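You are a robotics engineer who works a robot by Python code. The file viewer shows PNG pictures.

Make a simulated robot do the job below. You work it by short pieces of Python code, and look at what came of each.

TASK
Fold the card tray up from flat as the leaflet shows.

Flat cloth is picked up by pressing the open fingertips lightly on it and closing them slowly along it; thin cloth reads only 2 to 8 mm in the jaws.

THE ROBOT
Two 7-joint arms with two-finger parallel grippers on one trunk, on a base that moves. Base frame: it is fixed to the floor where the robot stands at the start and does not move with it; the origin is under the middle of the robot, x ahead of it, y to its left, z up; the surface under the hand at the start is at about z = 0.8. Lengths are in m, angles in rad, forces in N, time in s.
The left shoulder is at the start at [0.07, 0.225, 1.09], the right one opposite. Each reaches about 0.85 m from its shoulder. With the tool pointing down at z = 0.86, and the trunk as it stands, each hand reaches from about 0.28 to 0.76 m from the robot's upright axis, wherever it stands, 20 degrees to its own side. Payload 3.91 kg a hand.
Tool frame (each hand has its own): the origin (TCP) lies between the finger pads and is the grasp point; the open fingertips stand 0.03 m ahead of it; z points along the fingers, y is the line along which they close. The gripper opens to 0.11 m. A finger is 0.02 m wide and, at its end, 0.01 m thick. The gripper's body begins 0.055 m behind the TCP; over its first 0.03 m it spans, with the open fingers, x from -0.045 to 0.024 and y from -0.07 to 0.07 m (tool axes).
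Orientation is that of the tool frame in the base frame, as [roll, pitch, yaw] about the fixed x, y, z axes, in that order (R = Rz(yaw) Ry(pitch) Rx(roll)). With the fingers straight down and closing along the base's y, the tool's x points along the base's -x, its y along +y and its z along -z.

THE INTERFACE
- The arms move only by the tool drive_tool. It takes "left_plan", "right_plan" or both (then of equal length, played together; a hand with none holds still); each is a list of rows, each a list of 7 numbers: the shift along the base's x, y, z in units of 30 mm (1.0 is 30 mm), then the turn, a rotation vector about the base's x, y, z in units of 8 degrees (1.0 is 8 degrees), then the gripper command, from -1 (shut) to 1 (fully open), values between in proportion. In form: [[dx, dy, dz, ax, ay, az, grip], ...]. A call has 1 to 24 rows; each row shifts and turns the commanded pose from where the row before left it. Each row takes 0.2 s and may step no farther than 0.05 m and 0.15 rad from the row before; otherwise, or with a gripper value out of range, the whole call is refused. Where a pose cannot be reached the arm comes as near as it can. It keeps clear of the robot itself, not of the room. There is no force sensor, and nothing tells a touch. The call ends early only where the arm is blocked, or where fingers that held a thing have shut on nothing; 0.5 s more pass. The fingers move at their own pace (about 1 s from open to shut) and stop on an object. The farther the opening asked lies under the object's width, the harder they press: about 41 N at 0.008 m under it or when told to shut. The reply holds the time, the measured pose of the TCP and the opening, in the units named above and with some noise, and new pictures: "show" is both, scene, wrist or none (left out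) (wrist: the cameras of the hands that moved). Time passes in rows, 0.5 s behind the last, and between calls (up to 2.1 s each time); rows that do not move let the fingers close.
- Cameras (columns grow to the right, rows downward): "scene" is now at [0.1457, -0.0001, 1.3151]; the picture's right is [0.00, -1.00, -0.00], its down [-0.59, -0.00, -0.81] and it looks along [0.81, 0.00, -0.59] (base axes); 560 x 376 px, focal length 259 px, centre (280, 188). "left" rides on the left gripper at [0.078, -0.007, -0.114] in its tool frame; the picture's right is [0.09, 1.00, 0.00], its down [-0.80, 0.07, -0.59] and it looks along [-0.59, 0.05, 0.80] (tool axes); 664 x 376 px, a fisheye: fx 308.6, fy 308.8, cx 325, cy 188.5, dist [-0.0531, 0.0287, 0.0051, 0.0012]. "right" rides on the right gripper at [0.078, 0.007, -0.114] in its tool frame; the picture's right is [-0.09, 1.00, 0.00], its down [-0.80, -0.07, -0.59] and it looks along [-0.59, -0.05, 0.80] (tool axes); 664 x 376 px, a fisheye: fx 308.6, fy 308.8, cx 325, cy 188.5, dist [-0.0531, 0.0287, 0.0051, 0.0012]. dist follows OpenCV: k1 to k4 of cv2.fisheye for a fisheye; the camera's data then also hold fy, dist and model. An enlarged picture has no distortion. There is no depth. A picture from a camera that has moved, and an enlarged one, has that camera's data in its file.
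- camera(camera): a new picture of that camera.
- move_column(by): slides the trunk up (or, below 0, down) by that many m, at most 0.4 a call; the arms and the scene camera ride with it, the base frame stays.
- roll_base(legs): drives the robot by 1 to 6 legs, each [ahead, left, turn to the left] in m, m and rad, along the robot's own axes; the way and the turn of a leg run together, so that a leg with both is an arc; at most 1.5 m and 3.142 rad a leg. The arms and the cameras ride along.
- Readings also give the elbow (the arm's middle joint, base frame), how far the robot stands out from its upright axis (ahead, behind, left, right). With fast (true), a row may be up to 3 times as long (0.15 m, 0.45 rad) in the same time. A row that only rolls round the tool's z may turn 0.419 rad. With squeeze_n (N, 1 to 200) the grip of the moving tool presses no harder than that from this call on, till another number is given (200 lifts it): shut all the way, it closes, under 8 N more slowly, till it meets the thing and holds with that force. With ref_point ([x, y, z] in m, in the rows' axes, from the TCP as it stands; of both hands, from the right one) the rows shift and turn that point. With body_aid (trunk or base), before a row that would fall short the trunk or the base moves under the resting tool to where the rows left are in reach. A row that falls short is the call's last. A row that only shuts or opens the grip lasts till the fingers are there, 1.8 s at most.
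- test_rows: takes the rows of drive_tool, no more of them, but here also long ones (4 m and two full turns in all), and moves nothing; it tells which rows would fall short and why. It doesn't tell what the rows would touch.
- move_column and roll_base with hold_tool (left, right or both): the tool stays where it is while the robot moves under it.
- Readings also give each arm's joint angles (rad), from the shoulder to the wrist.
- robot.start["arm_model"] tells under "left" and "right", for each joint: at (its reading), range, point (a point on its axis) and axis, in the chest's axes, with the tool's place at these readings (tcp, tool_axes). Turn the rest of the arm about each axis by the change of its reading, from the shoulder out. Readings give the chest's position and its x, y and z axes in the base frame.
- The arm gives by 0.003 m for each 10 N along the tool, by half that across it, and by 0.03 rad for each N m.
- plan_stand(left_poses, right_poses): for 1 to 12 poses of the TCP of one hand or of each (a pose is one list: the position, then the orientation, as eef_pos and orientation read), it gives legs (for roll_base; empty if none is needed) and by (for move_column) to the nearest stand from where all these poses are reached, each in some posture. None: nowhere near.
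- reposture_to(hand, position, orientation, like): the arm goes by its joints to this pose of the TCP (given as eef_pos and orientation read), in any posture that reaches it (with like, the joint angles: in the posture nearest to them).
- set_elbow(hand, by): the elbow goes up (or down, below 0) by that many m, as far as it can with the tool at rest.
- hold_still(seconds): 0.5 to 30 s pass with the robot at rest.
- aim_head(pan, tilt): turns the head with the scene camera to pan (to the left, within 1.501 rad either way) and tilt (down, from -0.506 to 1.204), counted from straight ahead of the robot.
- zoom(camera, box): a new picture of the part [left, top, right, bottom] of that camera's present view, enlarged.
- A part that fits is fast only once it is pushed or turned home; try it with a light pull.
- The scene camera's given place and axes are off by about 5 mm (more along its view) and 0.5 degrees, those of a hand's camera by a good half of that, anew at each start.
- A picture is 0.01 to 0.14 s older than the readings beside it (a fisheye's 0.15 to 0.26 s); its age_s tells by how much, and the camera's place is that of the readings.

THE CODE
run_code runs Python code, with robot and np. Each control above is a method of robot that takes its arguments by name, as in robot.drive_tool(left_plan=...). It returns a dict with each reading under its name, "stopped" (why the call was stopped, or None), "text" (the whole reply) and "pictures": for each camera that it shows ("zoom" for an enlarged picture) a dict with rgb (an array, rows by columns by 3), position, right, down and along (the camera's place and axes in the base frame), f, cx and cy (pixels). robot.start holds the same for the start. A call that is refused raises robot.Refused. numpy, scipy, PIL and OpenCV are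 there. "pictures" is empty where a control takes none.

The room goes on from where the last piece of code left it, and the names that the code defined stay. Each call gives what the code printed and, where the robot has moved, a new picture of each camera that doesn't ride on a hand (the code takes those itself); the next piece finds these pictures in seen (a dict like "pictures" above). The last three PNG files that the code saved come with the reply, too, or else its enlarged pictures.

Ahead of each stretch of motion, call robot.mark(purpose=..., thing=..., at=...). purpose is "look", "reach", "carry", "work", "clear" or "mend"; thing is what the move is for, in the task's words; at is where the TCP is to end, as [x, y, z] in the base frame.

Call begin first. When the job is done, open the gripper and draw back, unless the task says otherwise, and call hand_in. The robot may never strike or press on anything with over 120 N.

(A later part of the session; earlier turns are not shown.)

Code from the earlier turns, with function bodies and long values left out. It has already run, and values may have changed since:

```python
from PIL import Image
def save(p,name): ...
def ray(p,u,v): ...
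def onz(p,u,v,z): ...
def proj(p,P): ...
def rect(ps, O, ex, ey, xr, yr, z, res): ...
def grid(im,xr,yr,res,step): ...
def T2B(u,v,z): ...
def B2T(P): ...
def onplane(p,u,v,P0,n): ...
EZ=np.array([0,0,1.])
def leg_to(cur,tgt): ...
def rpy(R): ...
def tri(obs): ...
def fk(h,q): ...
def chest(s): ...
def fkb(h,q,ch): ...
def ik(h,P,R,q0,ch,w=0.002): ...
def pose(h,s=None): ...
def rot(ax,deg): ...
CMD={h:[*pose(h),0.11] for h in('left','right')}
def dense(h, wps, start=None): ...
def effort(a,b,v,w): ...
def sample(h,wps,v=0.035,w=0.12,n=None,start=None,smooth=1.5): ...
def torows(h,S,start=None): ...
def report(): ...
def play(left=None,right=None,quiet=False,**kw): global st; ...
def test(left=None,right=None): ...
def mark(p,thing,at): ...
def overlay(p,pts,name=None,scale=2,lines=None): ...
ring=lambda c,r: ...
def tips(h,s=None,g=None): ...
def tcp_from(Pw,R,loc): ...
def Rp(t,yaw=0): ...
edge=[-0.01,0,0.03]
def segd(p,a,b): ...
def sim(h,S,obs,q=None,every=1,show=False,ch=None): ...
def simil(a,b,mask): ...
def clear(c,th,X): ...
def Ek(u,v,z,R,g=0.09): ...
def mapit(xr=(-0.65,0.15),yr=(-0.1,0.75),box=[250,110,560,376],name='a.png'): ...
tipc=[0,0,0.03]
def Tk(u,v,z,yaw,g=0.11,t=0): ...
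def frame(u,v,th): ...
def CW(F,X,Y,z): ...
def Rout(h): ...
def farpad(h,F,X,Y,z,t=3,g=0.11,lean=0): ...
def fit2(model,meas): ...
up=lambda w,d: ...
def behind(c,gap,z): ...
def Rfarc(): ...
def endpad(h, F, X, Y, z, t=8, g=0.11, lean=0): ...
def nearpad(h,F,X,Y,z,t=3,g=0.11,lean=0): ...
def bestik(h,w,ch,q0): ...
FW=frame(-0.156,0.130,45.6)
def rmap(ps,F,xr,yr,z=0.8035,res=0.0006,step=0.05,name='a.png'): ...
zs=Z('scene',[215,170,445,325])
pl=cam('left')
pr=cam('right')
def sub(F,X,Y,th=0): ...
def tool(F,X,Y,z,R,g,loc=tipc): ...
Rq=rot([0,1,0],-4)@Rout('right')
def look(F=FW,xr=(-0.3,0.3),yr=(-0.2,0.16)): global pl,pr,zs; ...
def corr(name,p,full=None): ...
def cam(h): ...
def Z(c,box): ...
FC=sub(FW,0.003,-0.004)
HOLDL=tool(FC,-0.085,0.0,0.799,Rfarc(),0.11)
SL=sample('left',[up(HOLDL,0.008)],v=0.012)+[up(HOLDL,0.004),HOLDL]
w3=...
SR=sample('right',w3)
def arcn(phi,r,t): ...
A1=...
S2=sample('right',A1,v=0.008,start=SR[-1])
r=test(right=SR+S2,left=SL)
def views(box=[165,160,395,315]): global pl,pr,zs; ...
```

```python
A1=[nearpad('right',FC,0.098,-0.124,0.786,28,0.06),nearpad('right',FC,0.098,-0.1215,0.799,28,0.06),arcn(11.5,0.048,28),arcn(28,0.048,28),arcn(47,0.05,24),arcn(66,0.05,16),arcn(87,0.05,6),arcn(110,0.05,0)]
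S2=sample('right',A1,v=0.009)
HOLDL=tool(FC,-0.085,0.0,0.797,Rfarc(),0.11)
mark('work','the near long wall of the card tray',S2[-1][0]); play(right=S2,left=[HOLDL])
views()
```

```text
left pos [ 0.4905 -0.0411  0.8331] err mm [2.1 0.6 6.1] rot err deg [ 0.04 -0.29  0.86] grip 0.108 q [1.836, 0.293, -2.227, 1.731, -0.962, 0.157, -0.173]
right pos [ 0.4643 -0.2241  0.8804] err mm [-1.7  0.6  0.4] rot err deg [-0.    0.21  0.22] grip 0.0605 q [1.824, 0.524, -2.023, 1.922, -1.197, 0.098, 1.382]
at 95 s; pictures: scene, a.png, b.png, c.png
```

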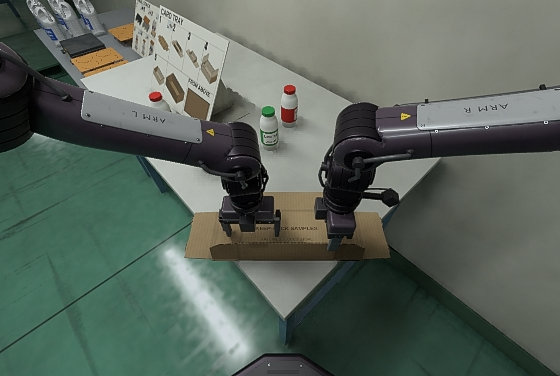

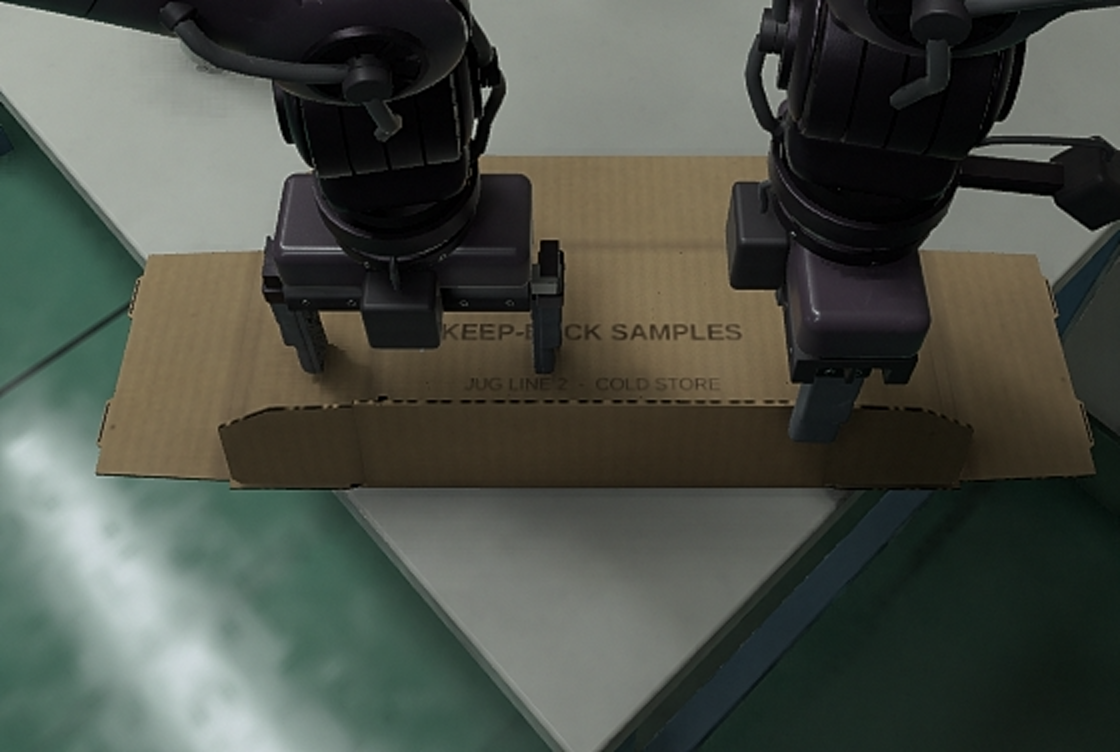

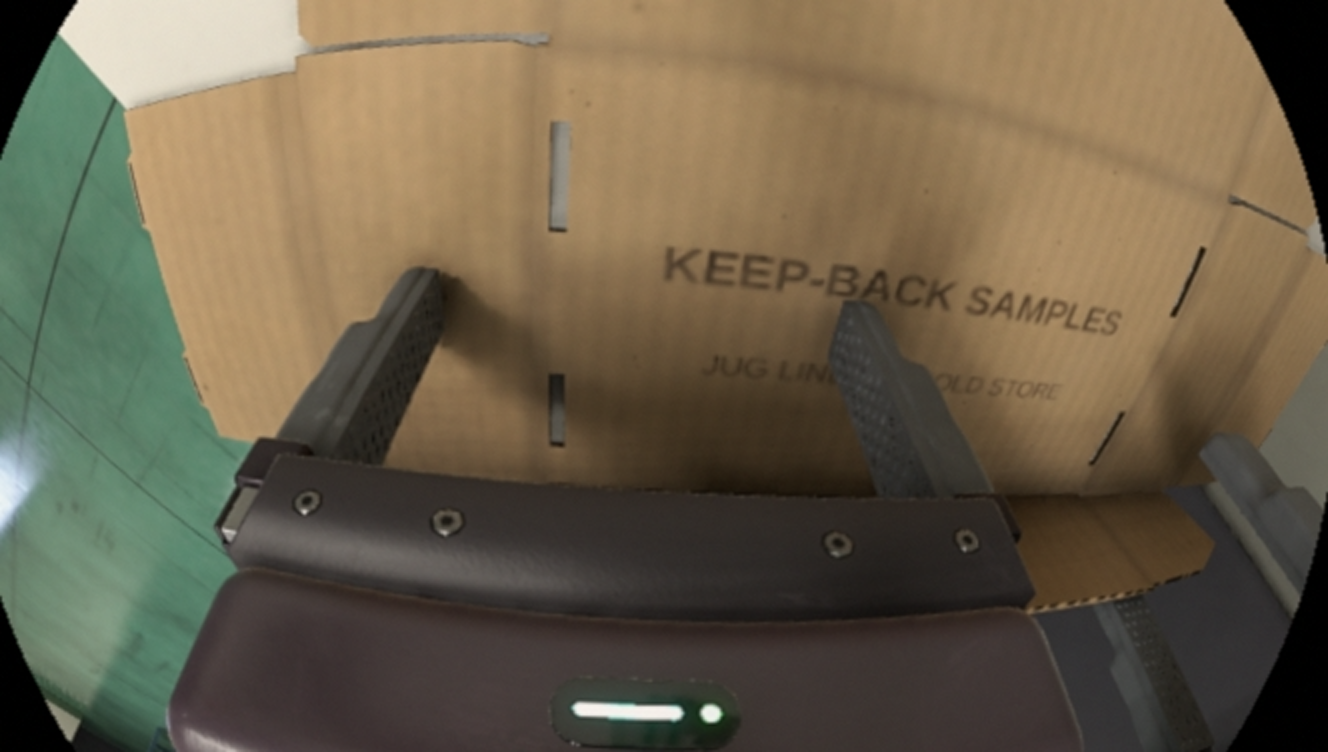

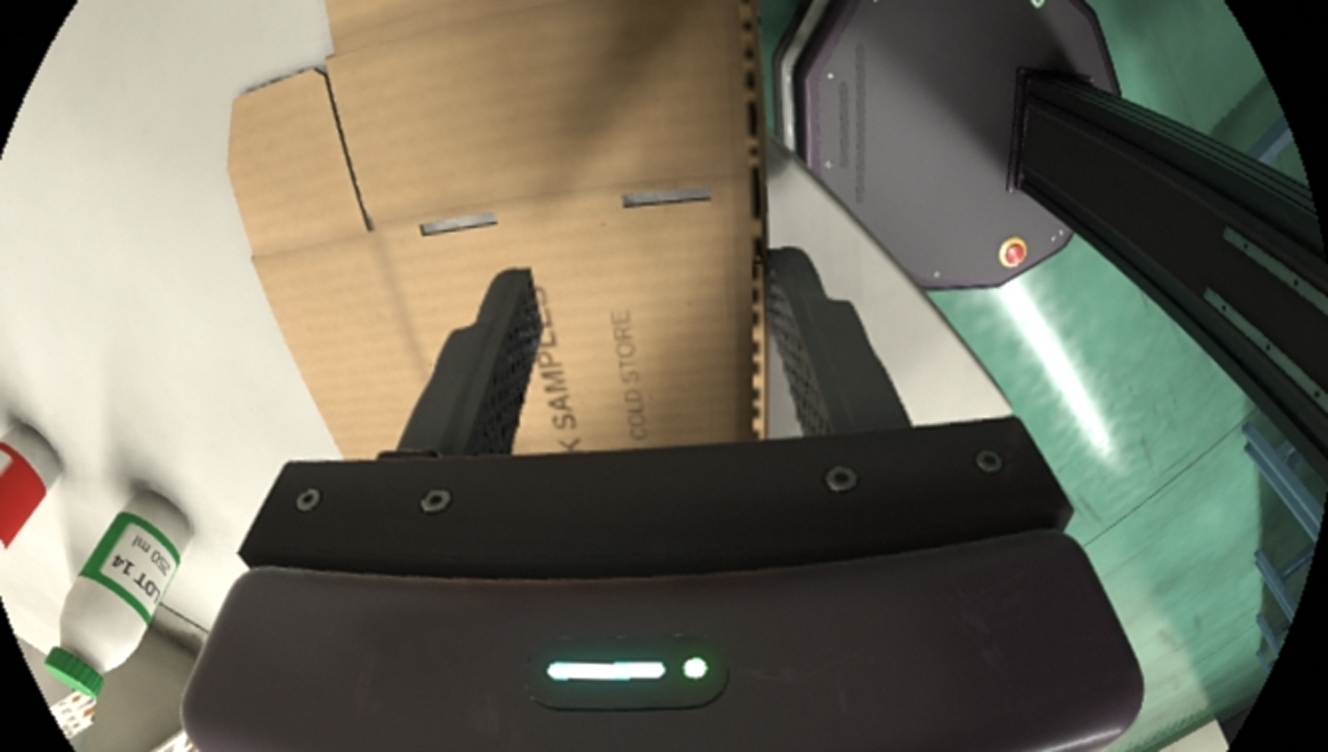

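```python
def loc(F,P): return F[1].T@(np.array(P)-F[0])
def wallang(p,u,v,Yc,sgn,L=0.063,F=None):
    # angle of long wall (sgn=-1 near) whose top edge is on the pixel ray
    F=F or FC; o,d=ray(p,u,v); o=loc(F,o)[1:]-[Yc,0.802]; d=(F[1].T@d)[1:]; d/=np.linalg.norm(d)
    b=o@d; D=b*b-o@o+L*L
    if D<0: return None
    return [round(float(np.degrees(np.arctan2(q[1],sgn*q[0]))),1) for q in(o+d*(-b-np.sqrt(D)),o+d*(-b+np.sqrt(D)))]
print(loc(FC,onz(zs,300,487/2,0.802)),loc(FC,onz(zs,300,156/2,0.8035)))
print(wallang(zs,300,201,-0.067,-1),wallang(pr,757/2,300/2,-0.066,-1))
w=list(CMD['right']); w[2]=0.11
mark('clear','the near long wall of the card tray',w[0]); play(right=[w])
views()
```

```text
[ 0.00329346 -0.06571602  0.802     ] [0.00339713 0.13669509 0.8035    ]
[105.3, -157.9] [104.1, -86.6]
left pos [ 0.4905 -0.0412  0.8331] err mm [2.1 0.5 6.1] rot err deg [ 0.04 -0.29  0.86] grip 0.108 q [1.836, 0.295, -2.227, 1.733, -0.962, 0.155, -0.173]
right pos [ 0.4662 -0.2243  0.8796] err mm [ 0.2  0.4 -0.4] rot err deg [0.11 0.21 0.1 ] grip 0.1098 q [1.82, 0.527, -2.023, 1.92, -1.192, 0.094, 1.381]
at 96 s; pictures: scene, a.png, b.png, c.png
```

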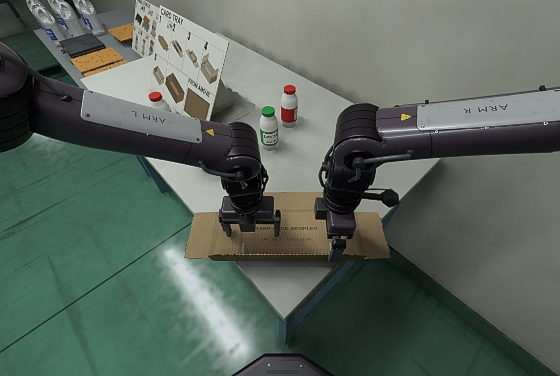

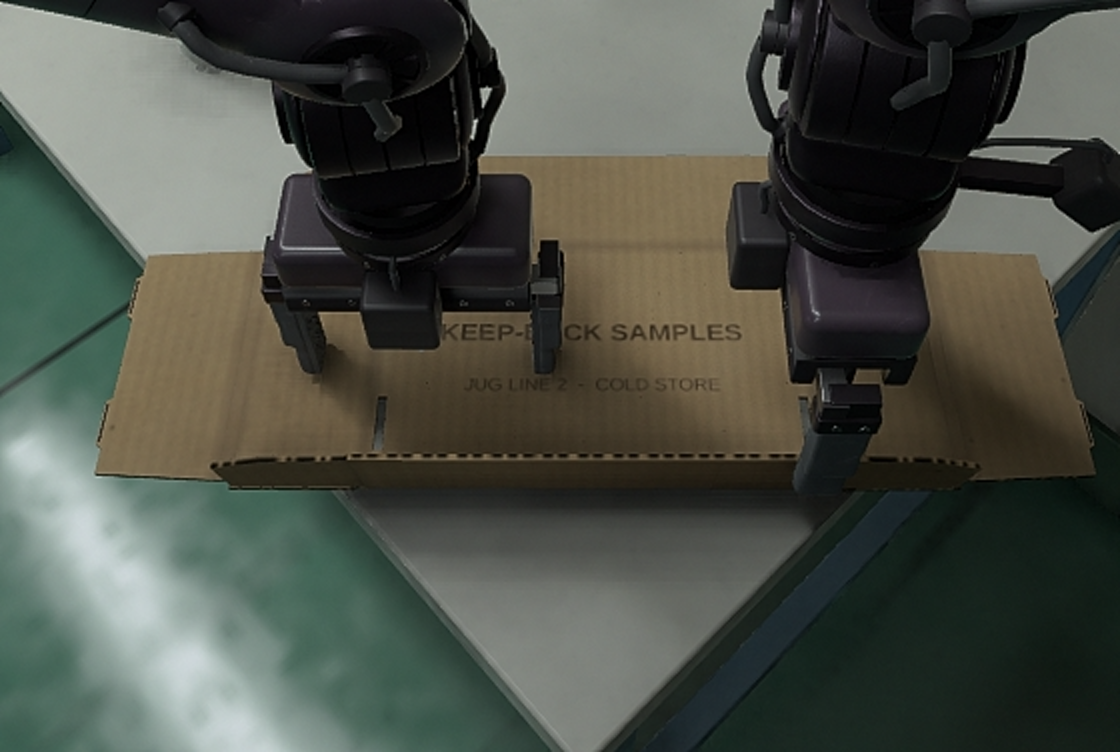

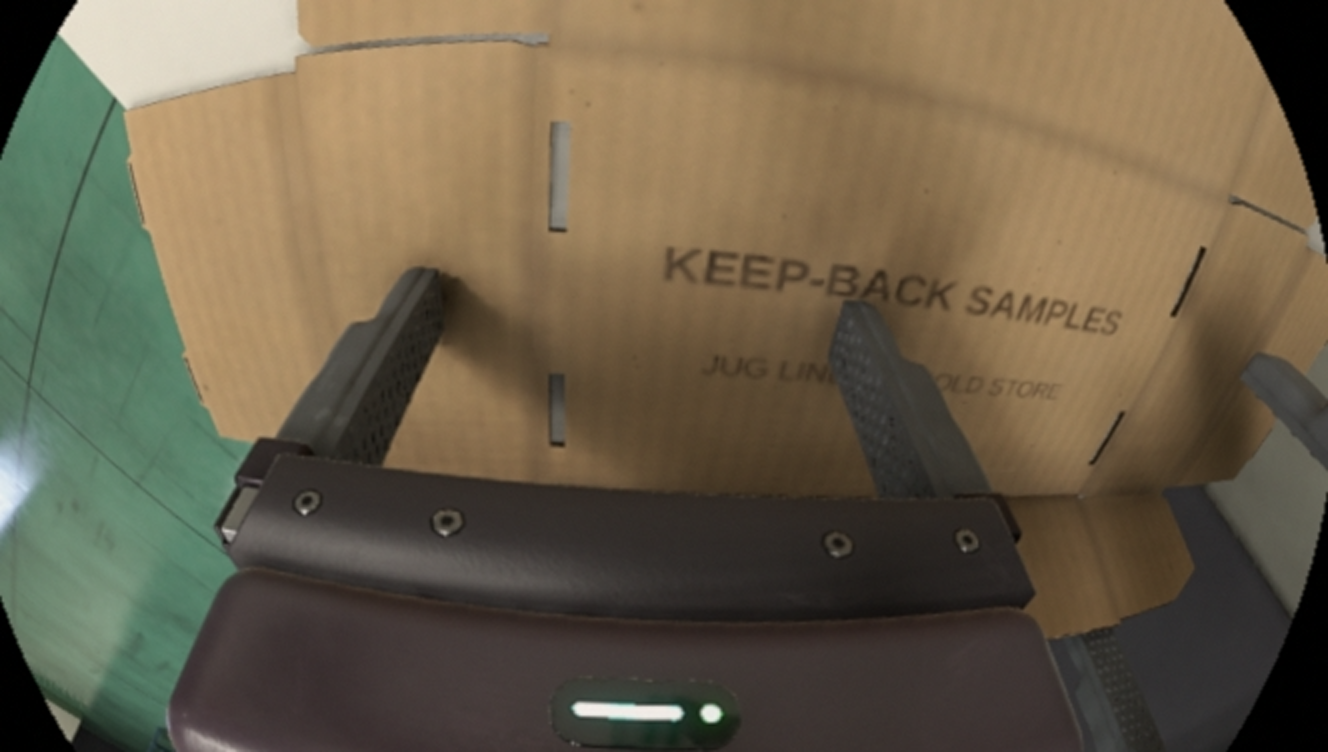

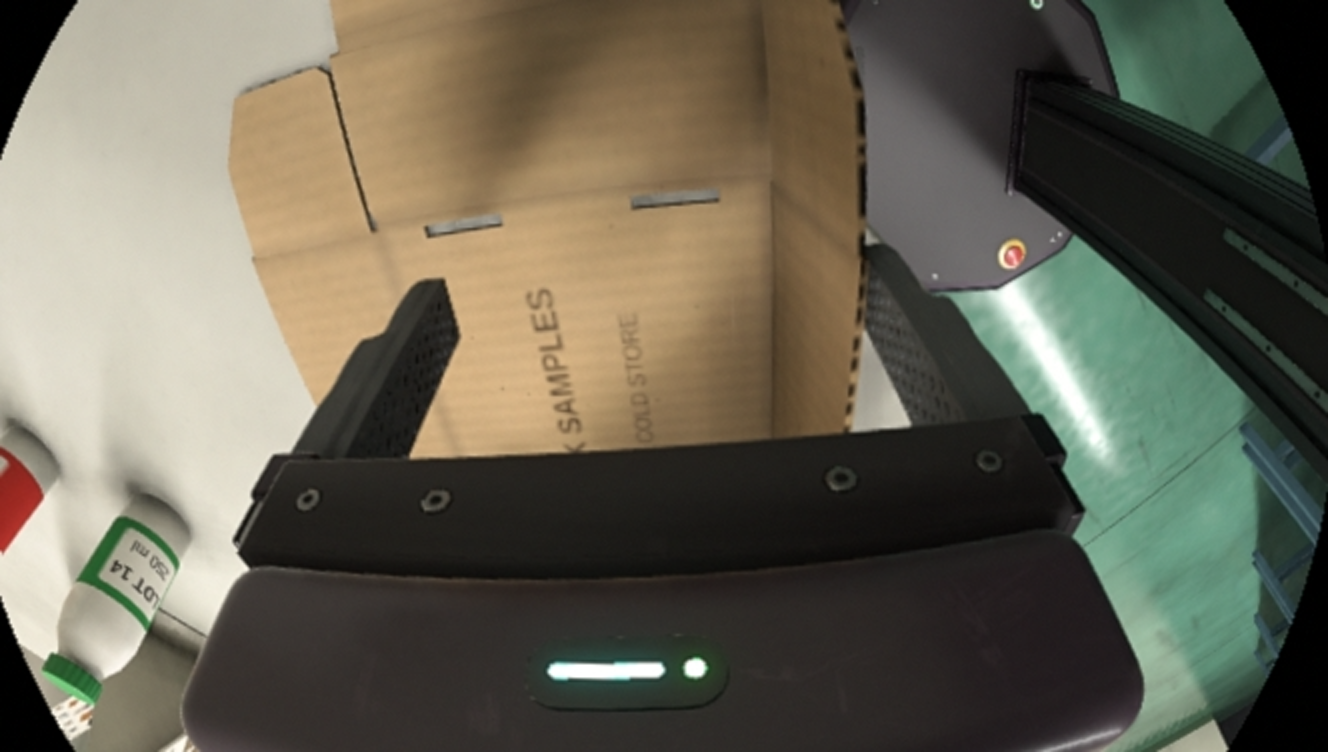

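```python
print(wallang(zs,300,228,-0.0645,-1),wallang(pr,859/2,300/2,-0.064,-1))
print(loc(FC,onz(pr,773/2,300/2,0.8035)),[loc(FC,onz(pr,u/2,v/2,0.8035)).round(4) for u,v in((675,199),(463,226),(253,259),(373,231))])
print([loc(FC,onz(pl,u/2,v/2,0.8035)).round(4) for u,v in((560,176),(557,410),(1187,282),(1107,438))])
save(Z('right',[390,100,480,220]),'a.png'); save(Z('left',[500,230,620,376]),'b.png')
```

```text
[78.7, -126.5] [81.5, -42.3]
[ 0.06592635 -0.06226612  0.8035    ] [array([ 0.1063, -0.0299,  0.8035]), array([0.1049, 0.042 , 0.8035]), array([0.1071, 0.1352, 0.8035]), array([0.1085, 0.0765, 0.8035])]
[array([-0.1084,  0.0364,  0.8035]), array([-0.1074, -0.0349,  0.8035]), array([0.1   , 0.0394, 0.8035]), array([ 0.1019, -0.0315,  0.8035])]
at 96 s; pictures: a.png, b.png
```

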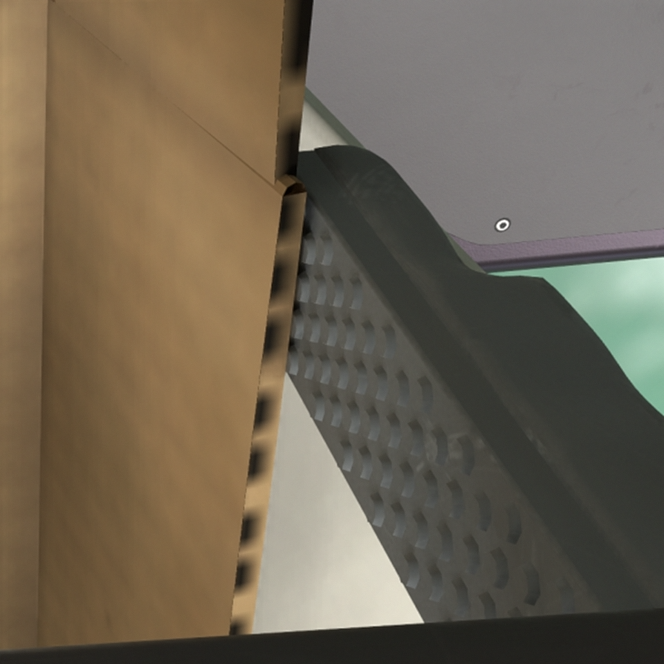

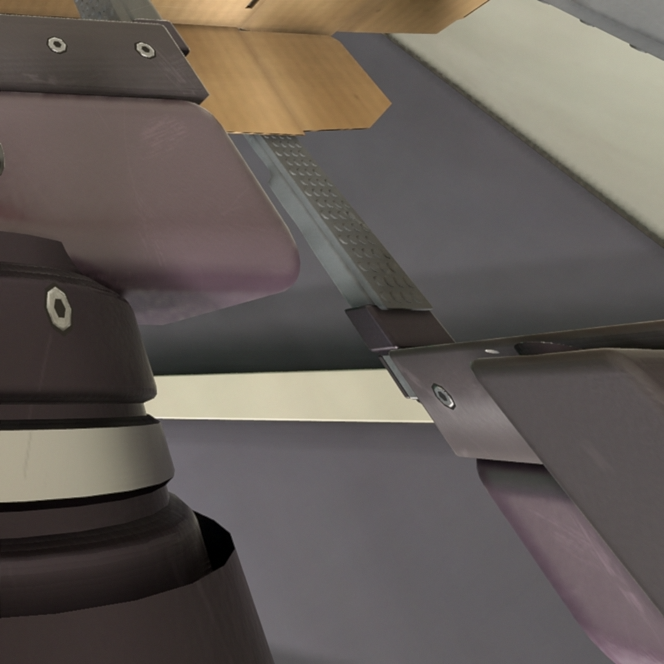

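```python
S=sample('right',[nearpad('right',FC,0.095,-0.112,0.835,0,0.11)],v=0.02)
mark('clear','the near long wall of the card tray',S[-1][0]); play(right=S)
views()
```

```text
left pos [ 0.4905 -0.0411  0.8331] err mm [2.1 0.6 6.1] rot err deg [-0.09 -0.34  0.8 ] grip 0.108 q [1.84, 0.295, -2.227, 1.735, -0.962, 0.157, -0.173]
right pos [ 0.4317 -0.2212  0.8649] err mm [ 0.3  0.5 -0.1] rot err deg [ 0.11  0.09 -0.01] grip 0.1096 q [1.801, 0.536, -2.04, 2.028, -1.169, 0.023, 1.471]
at 97 s; pictures: scene, a.png, b.png, c.png
```

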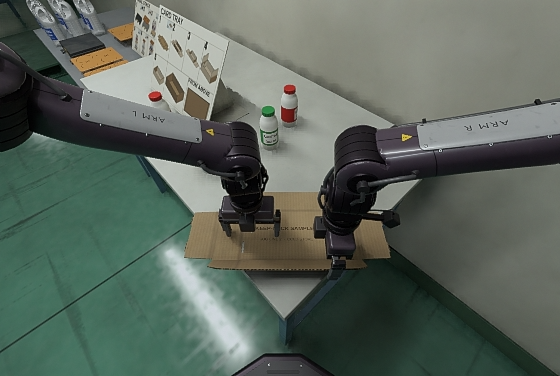

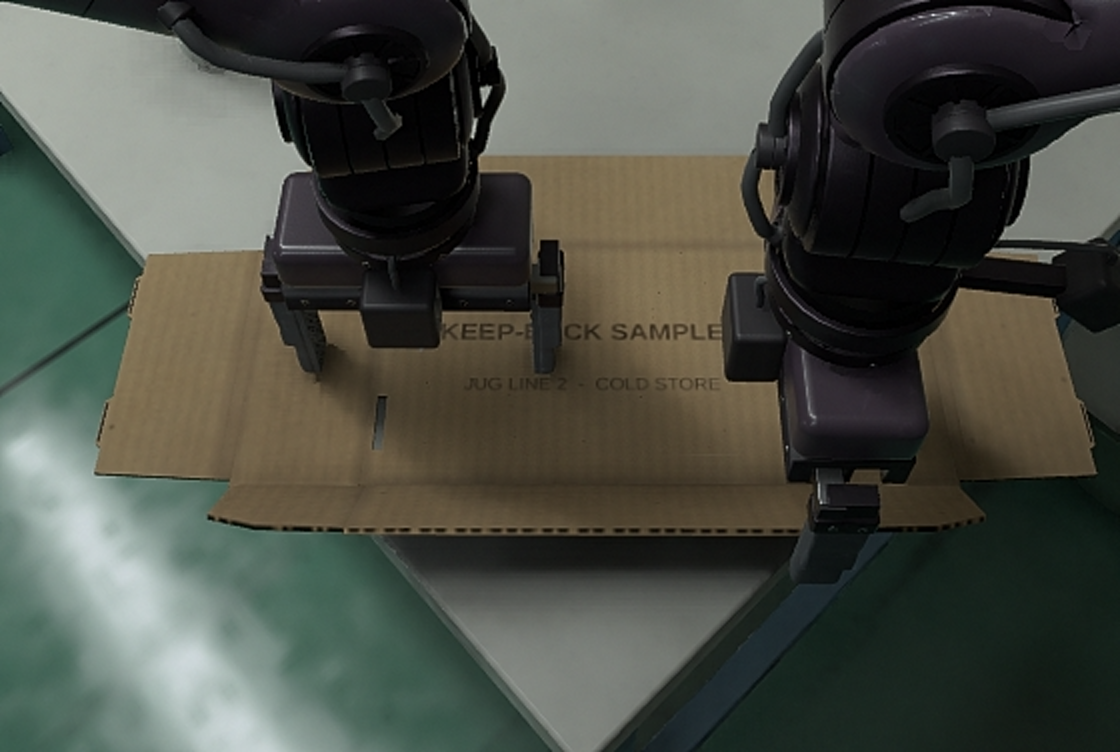

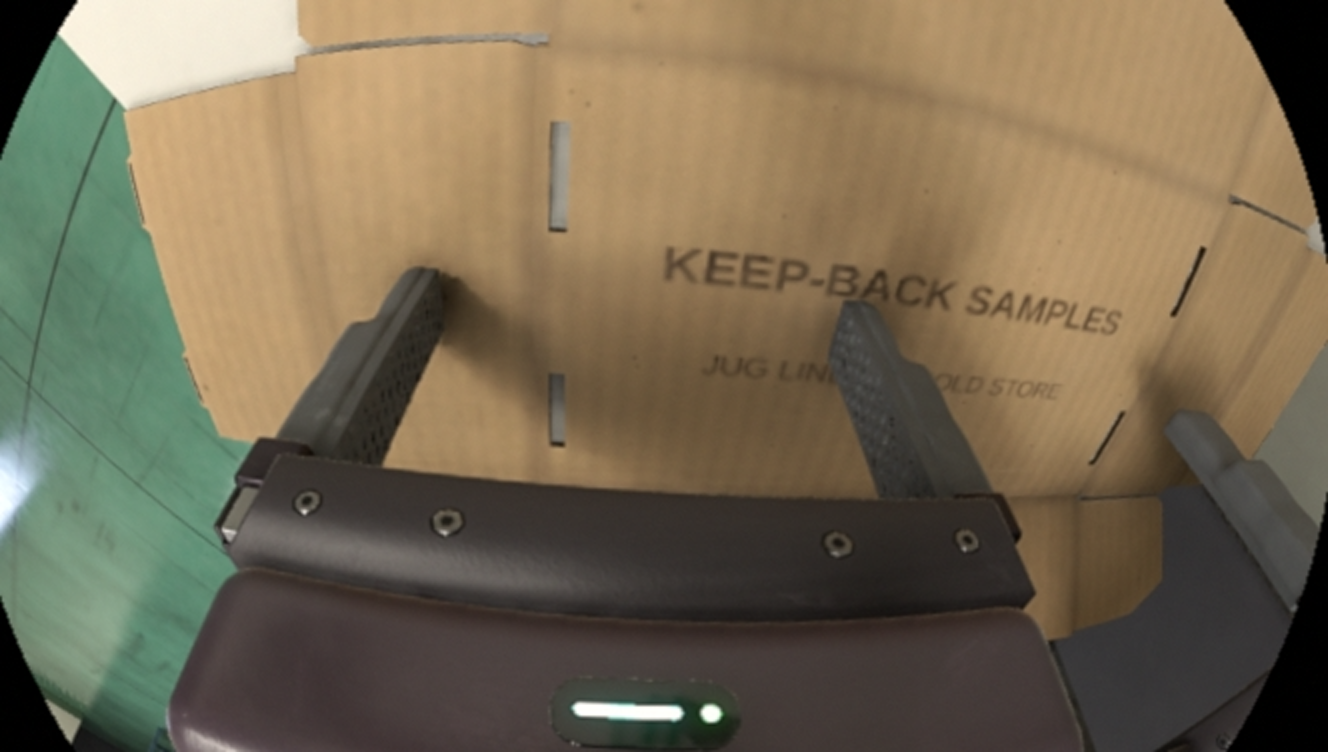

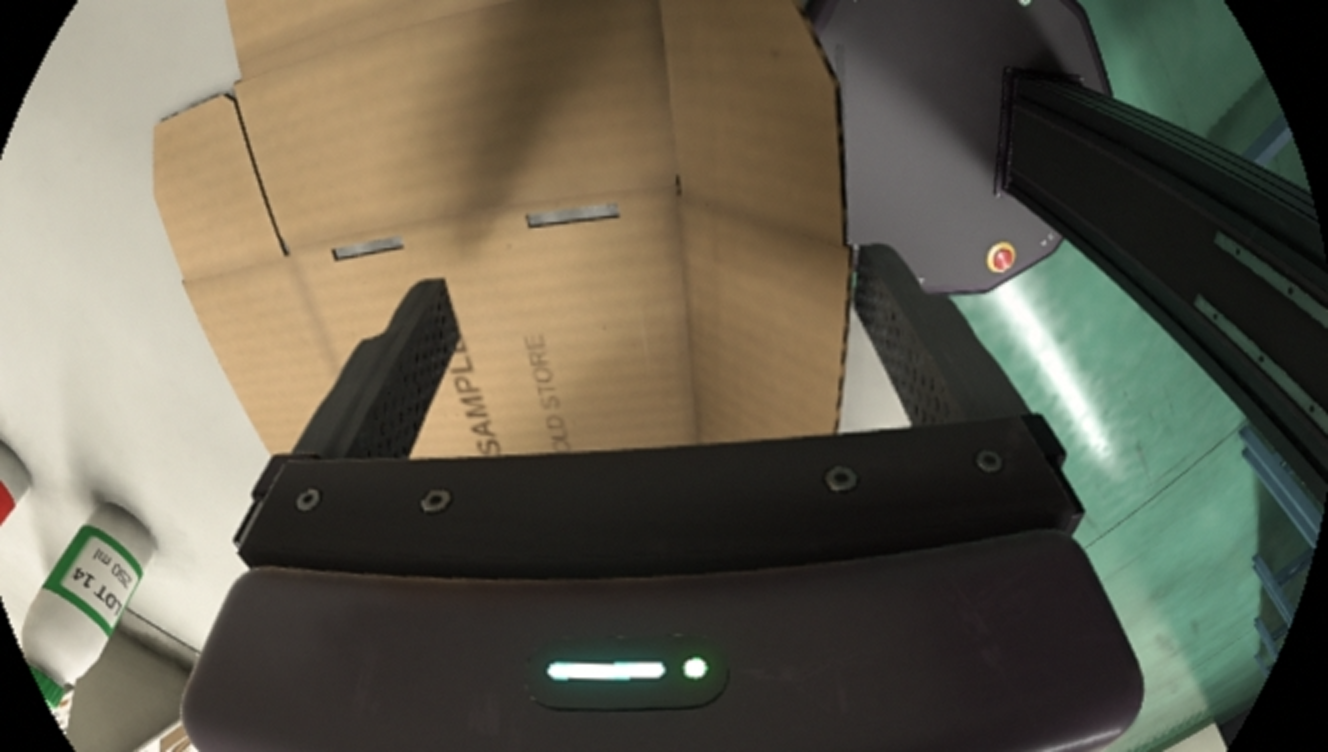

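```python
print(wallang(zs,300,531/2,-0.0645,-1),wallang(pr,848/2,300/2,-0.064,-1))
```

```text
[49.1, -90.6] [46.7, -10.0]
at 97 s; pictures: none, as the robot has not moved
```

```python
FC=sub(FW,0.0015,0.0013,0.6)
def arcn(phi,r,t=0,g=0.08,X=0.09): return nearpad('right',FC,X,-0.0695-r*np.cos(np.radians(phi)),0.802+r*np.sin(np.radians(phi)),t,g)
S=sample('right',[arcn(60,0.048,g=0.1),arcn(85,0.046),arcn(105,0.045),arcn(125,0.045),arcn(143,0.045)],v=0.011)
mark('work','the near long wall of the card tray',S[-1][0]); play(right=S)
views()
```

```text
left pos [ 0.4905 -0.0411  0.8332] err mm [2.1 0.6 6.2] rot err deg [ 0.04 -0.46  0.63] grip 0.108 q [1.838, 0.293, -2.229, 1.731, -0.962, 0.157, -0.176]
right pos [ 0.4974 -0.2153  0.8612] err mm [-3.7 -0.1  2.1] rot err deg [0.1  0.84 0.19] grip 0.0811 q [1.784, 0.442, -2.058, 1.747, -1.154, 0.136, 1.292]
at 100 s; pictures: scene, a.png, b.png, c.png
```

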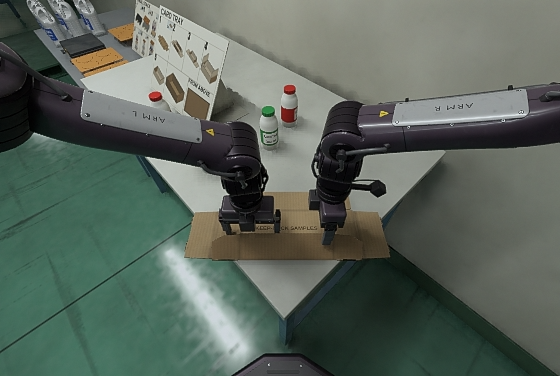

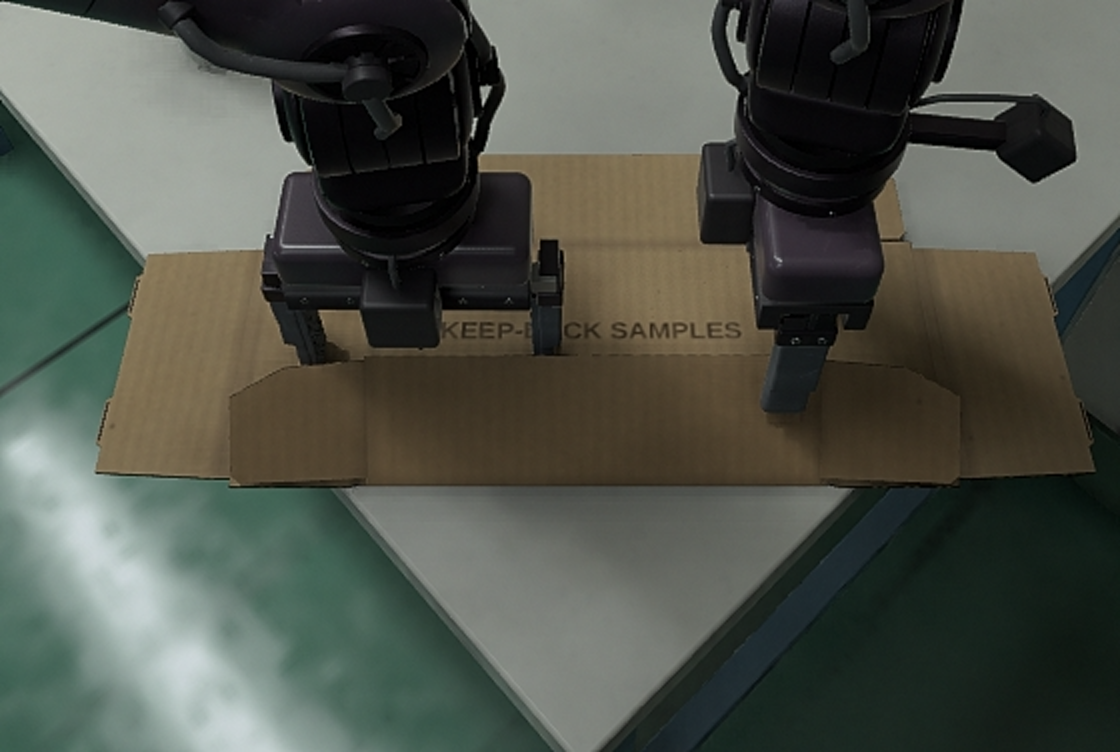

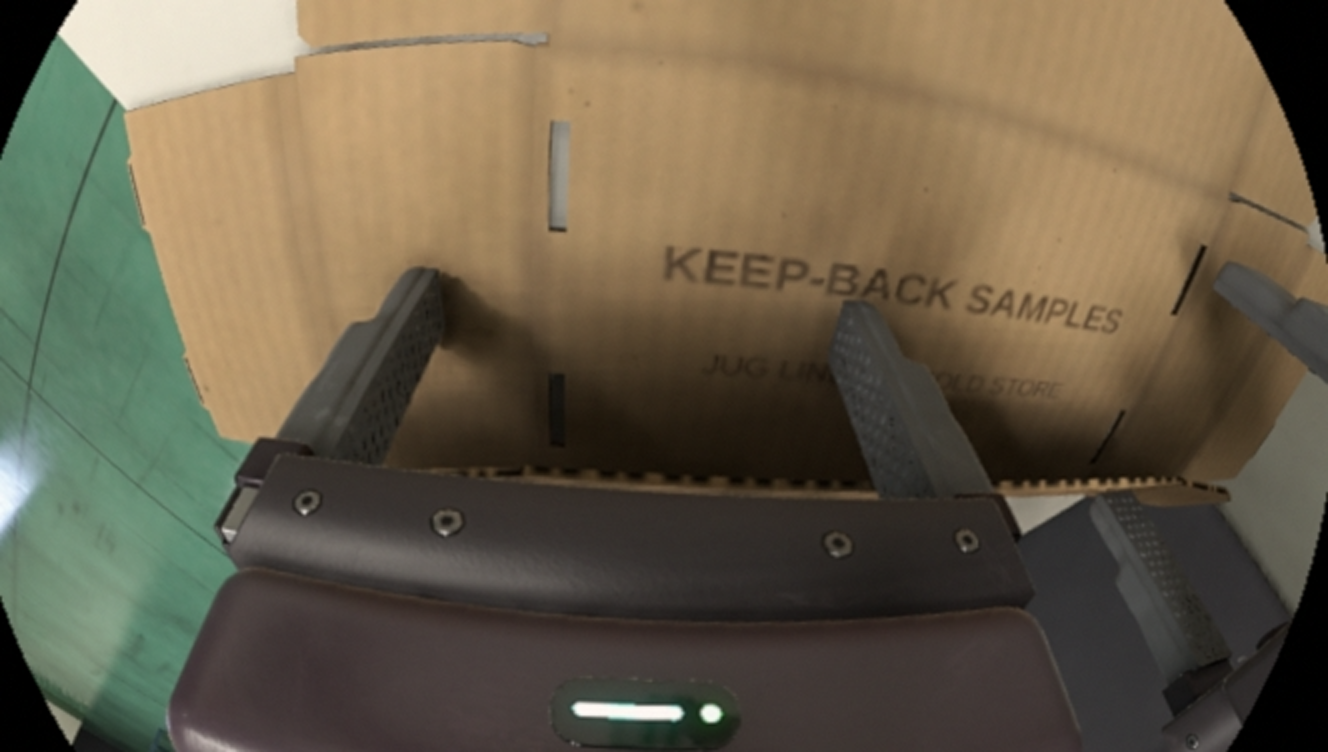

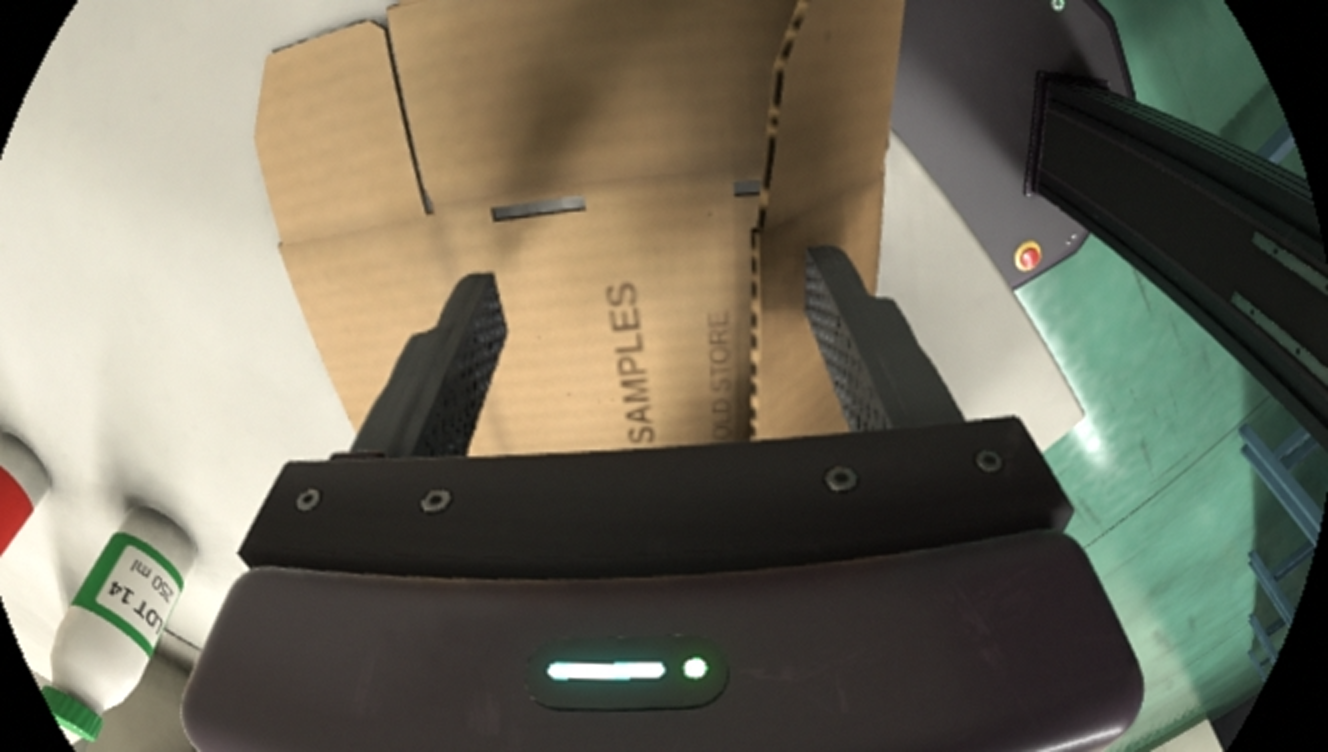

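```python
print(loc(FC,onz(zs,300,485/2,0.802)))
print(wallang(zs,300,355/2,-0.0690,-1),wallang(pr,754/2,300/2,-0.0690,-1))
S=sample('right',[arcn(120,0.05),arcn(95,0.052,g=0.09),arcn(62,0.054,g=0.10)],v=0.016)
mark('clear','the near long wall of the card tray',S[-1][0]); play(right=S)
views()
```

```text
[ 0.00418478 -0.07063873  0.802     ]
[138.1, 165.2] [139.2, -121.1]
left pos [ 0.4905 -0.041   0.8331] err mm [2.1 0.7 6.1] rot err deg [ 0.09 -0.34  0.63] grip 0.108 q [1.84, 0.295, -2.227, 1.735, -0.962, 0.157, -0.175]
right pos [ 0.4474 -0.2159  0.8788] err mm [-2.4 -0.2 -0.9] rot err deg [ 0.17 -0.32 -0.27] grip 0.1006 q [1.817, 0.518, -2.011, 1.976, -1.196, 0.066, 1.44]
at 101 s; pictures: scene, a.png, b.png, c.png
```

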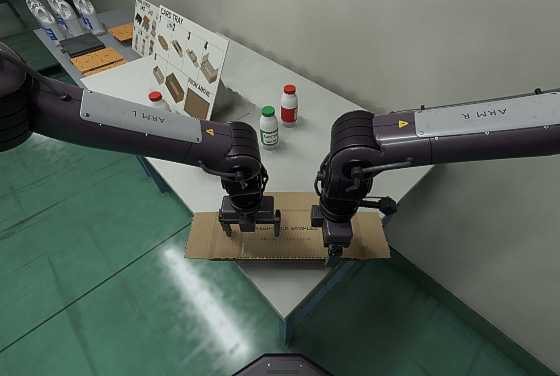

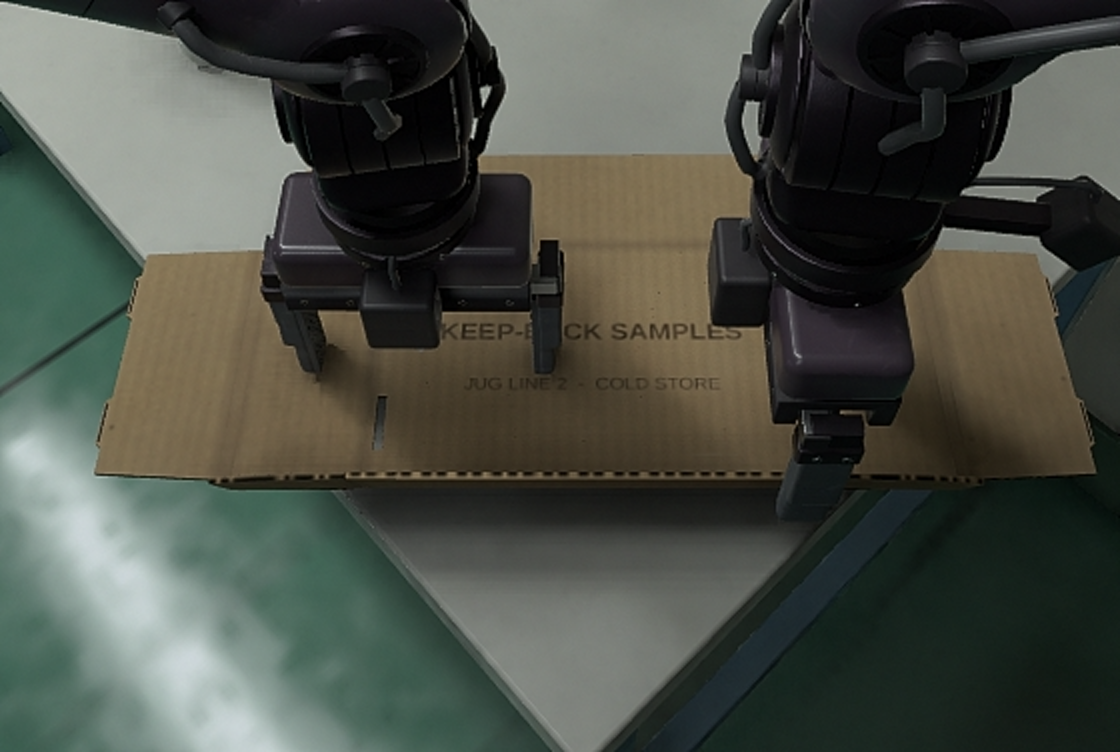

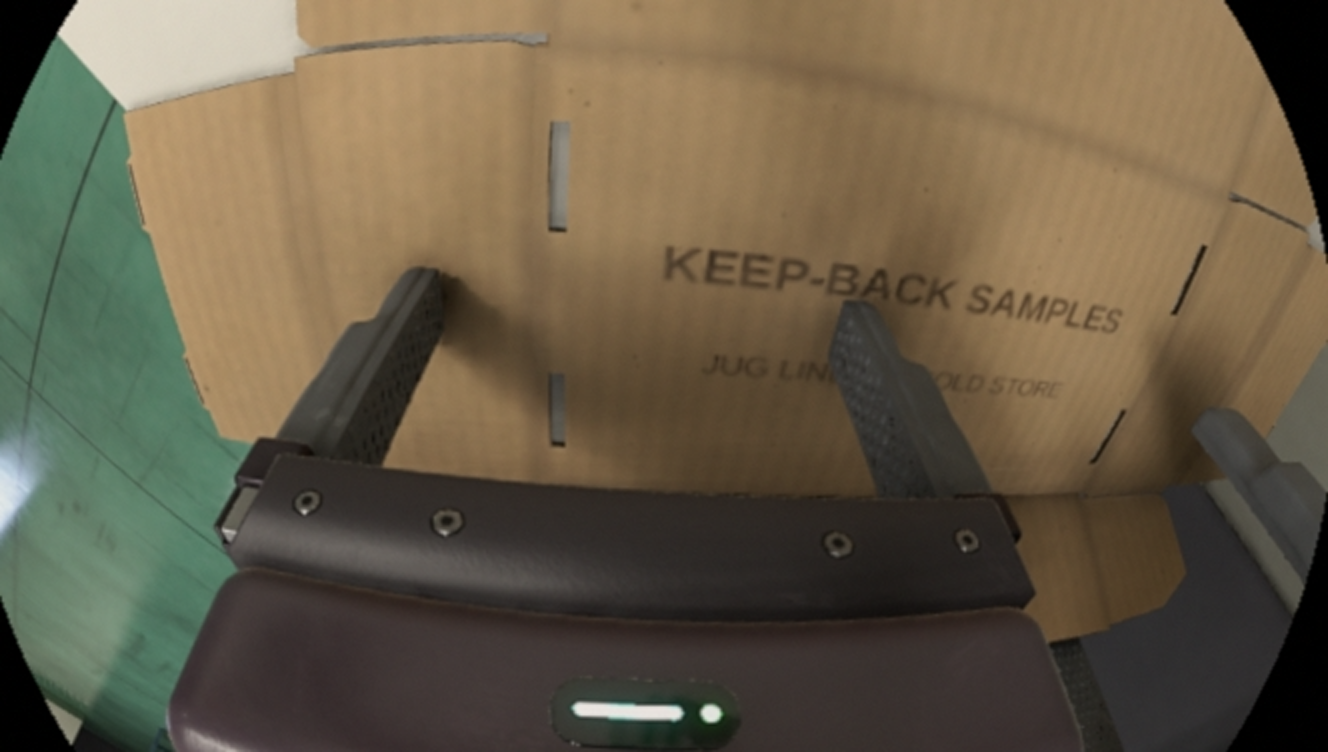

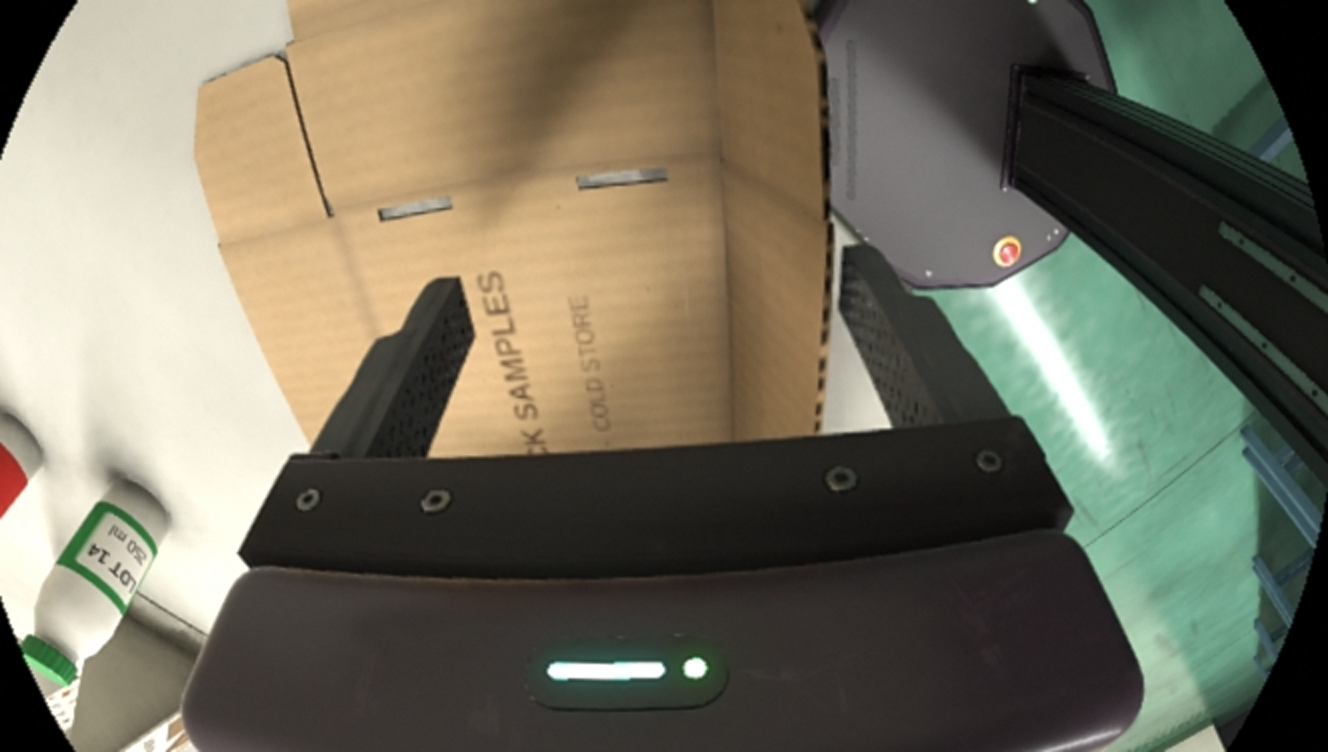

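```python
print(wallang(zs,300,474/2,-0.0690,-1),wallang(pr,826/2,300/2,-0.0690,-1)); print(loc(FC,onz(pr,730/2,300/2,0.8035)))
```

```text
[70.8, -117.1] [71.9, -40.7]
[ 0.0609602  -0.06971851  0.8035    ]
at 101 s; pictures: none, as the robot has not moved
```

```python
HOLDL=tool(FC,-0.083,0.02,0.798,Rfarc(),0.11)
SL=[up(CMD['left'],0.011),up(HOLDL,0.011),up(HOLDL,0.005),HOLDL]
S=[CMD['right']]*3+sample('right',[arcn(85,0.048),arcn(105,0.047),arcn(125,0.047),arcn(140,0.047),arcn(150,0.047)],v=0.013)
mark('work','the near long wall of the card tray',S[-1][0]); play(right=S,left=SL)
views()
```

```text
left pos [ 0.5127 -0.0389  0.833 ] err mm [-0.1  3.1  5. ] rot err deg [0.03 0.06 0.14] grip 0.1079 q [1.822, 0.267, -2.231, 1.634, -0.967, 0.204, -0.23]
right pos [ 0.5045 -0.2137  0.8601] err mm [-1.4  1.4  4.6] rot err deg [ 0.22  1.12 -0.09] grip 0.0803 q [1.775, 0.433, -2.056, 1.716, -1.154, 0.145, 1.276]
at 105 s; pictures: scene, a.png, b.png, c.png
```

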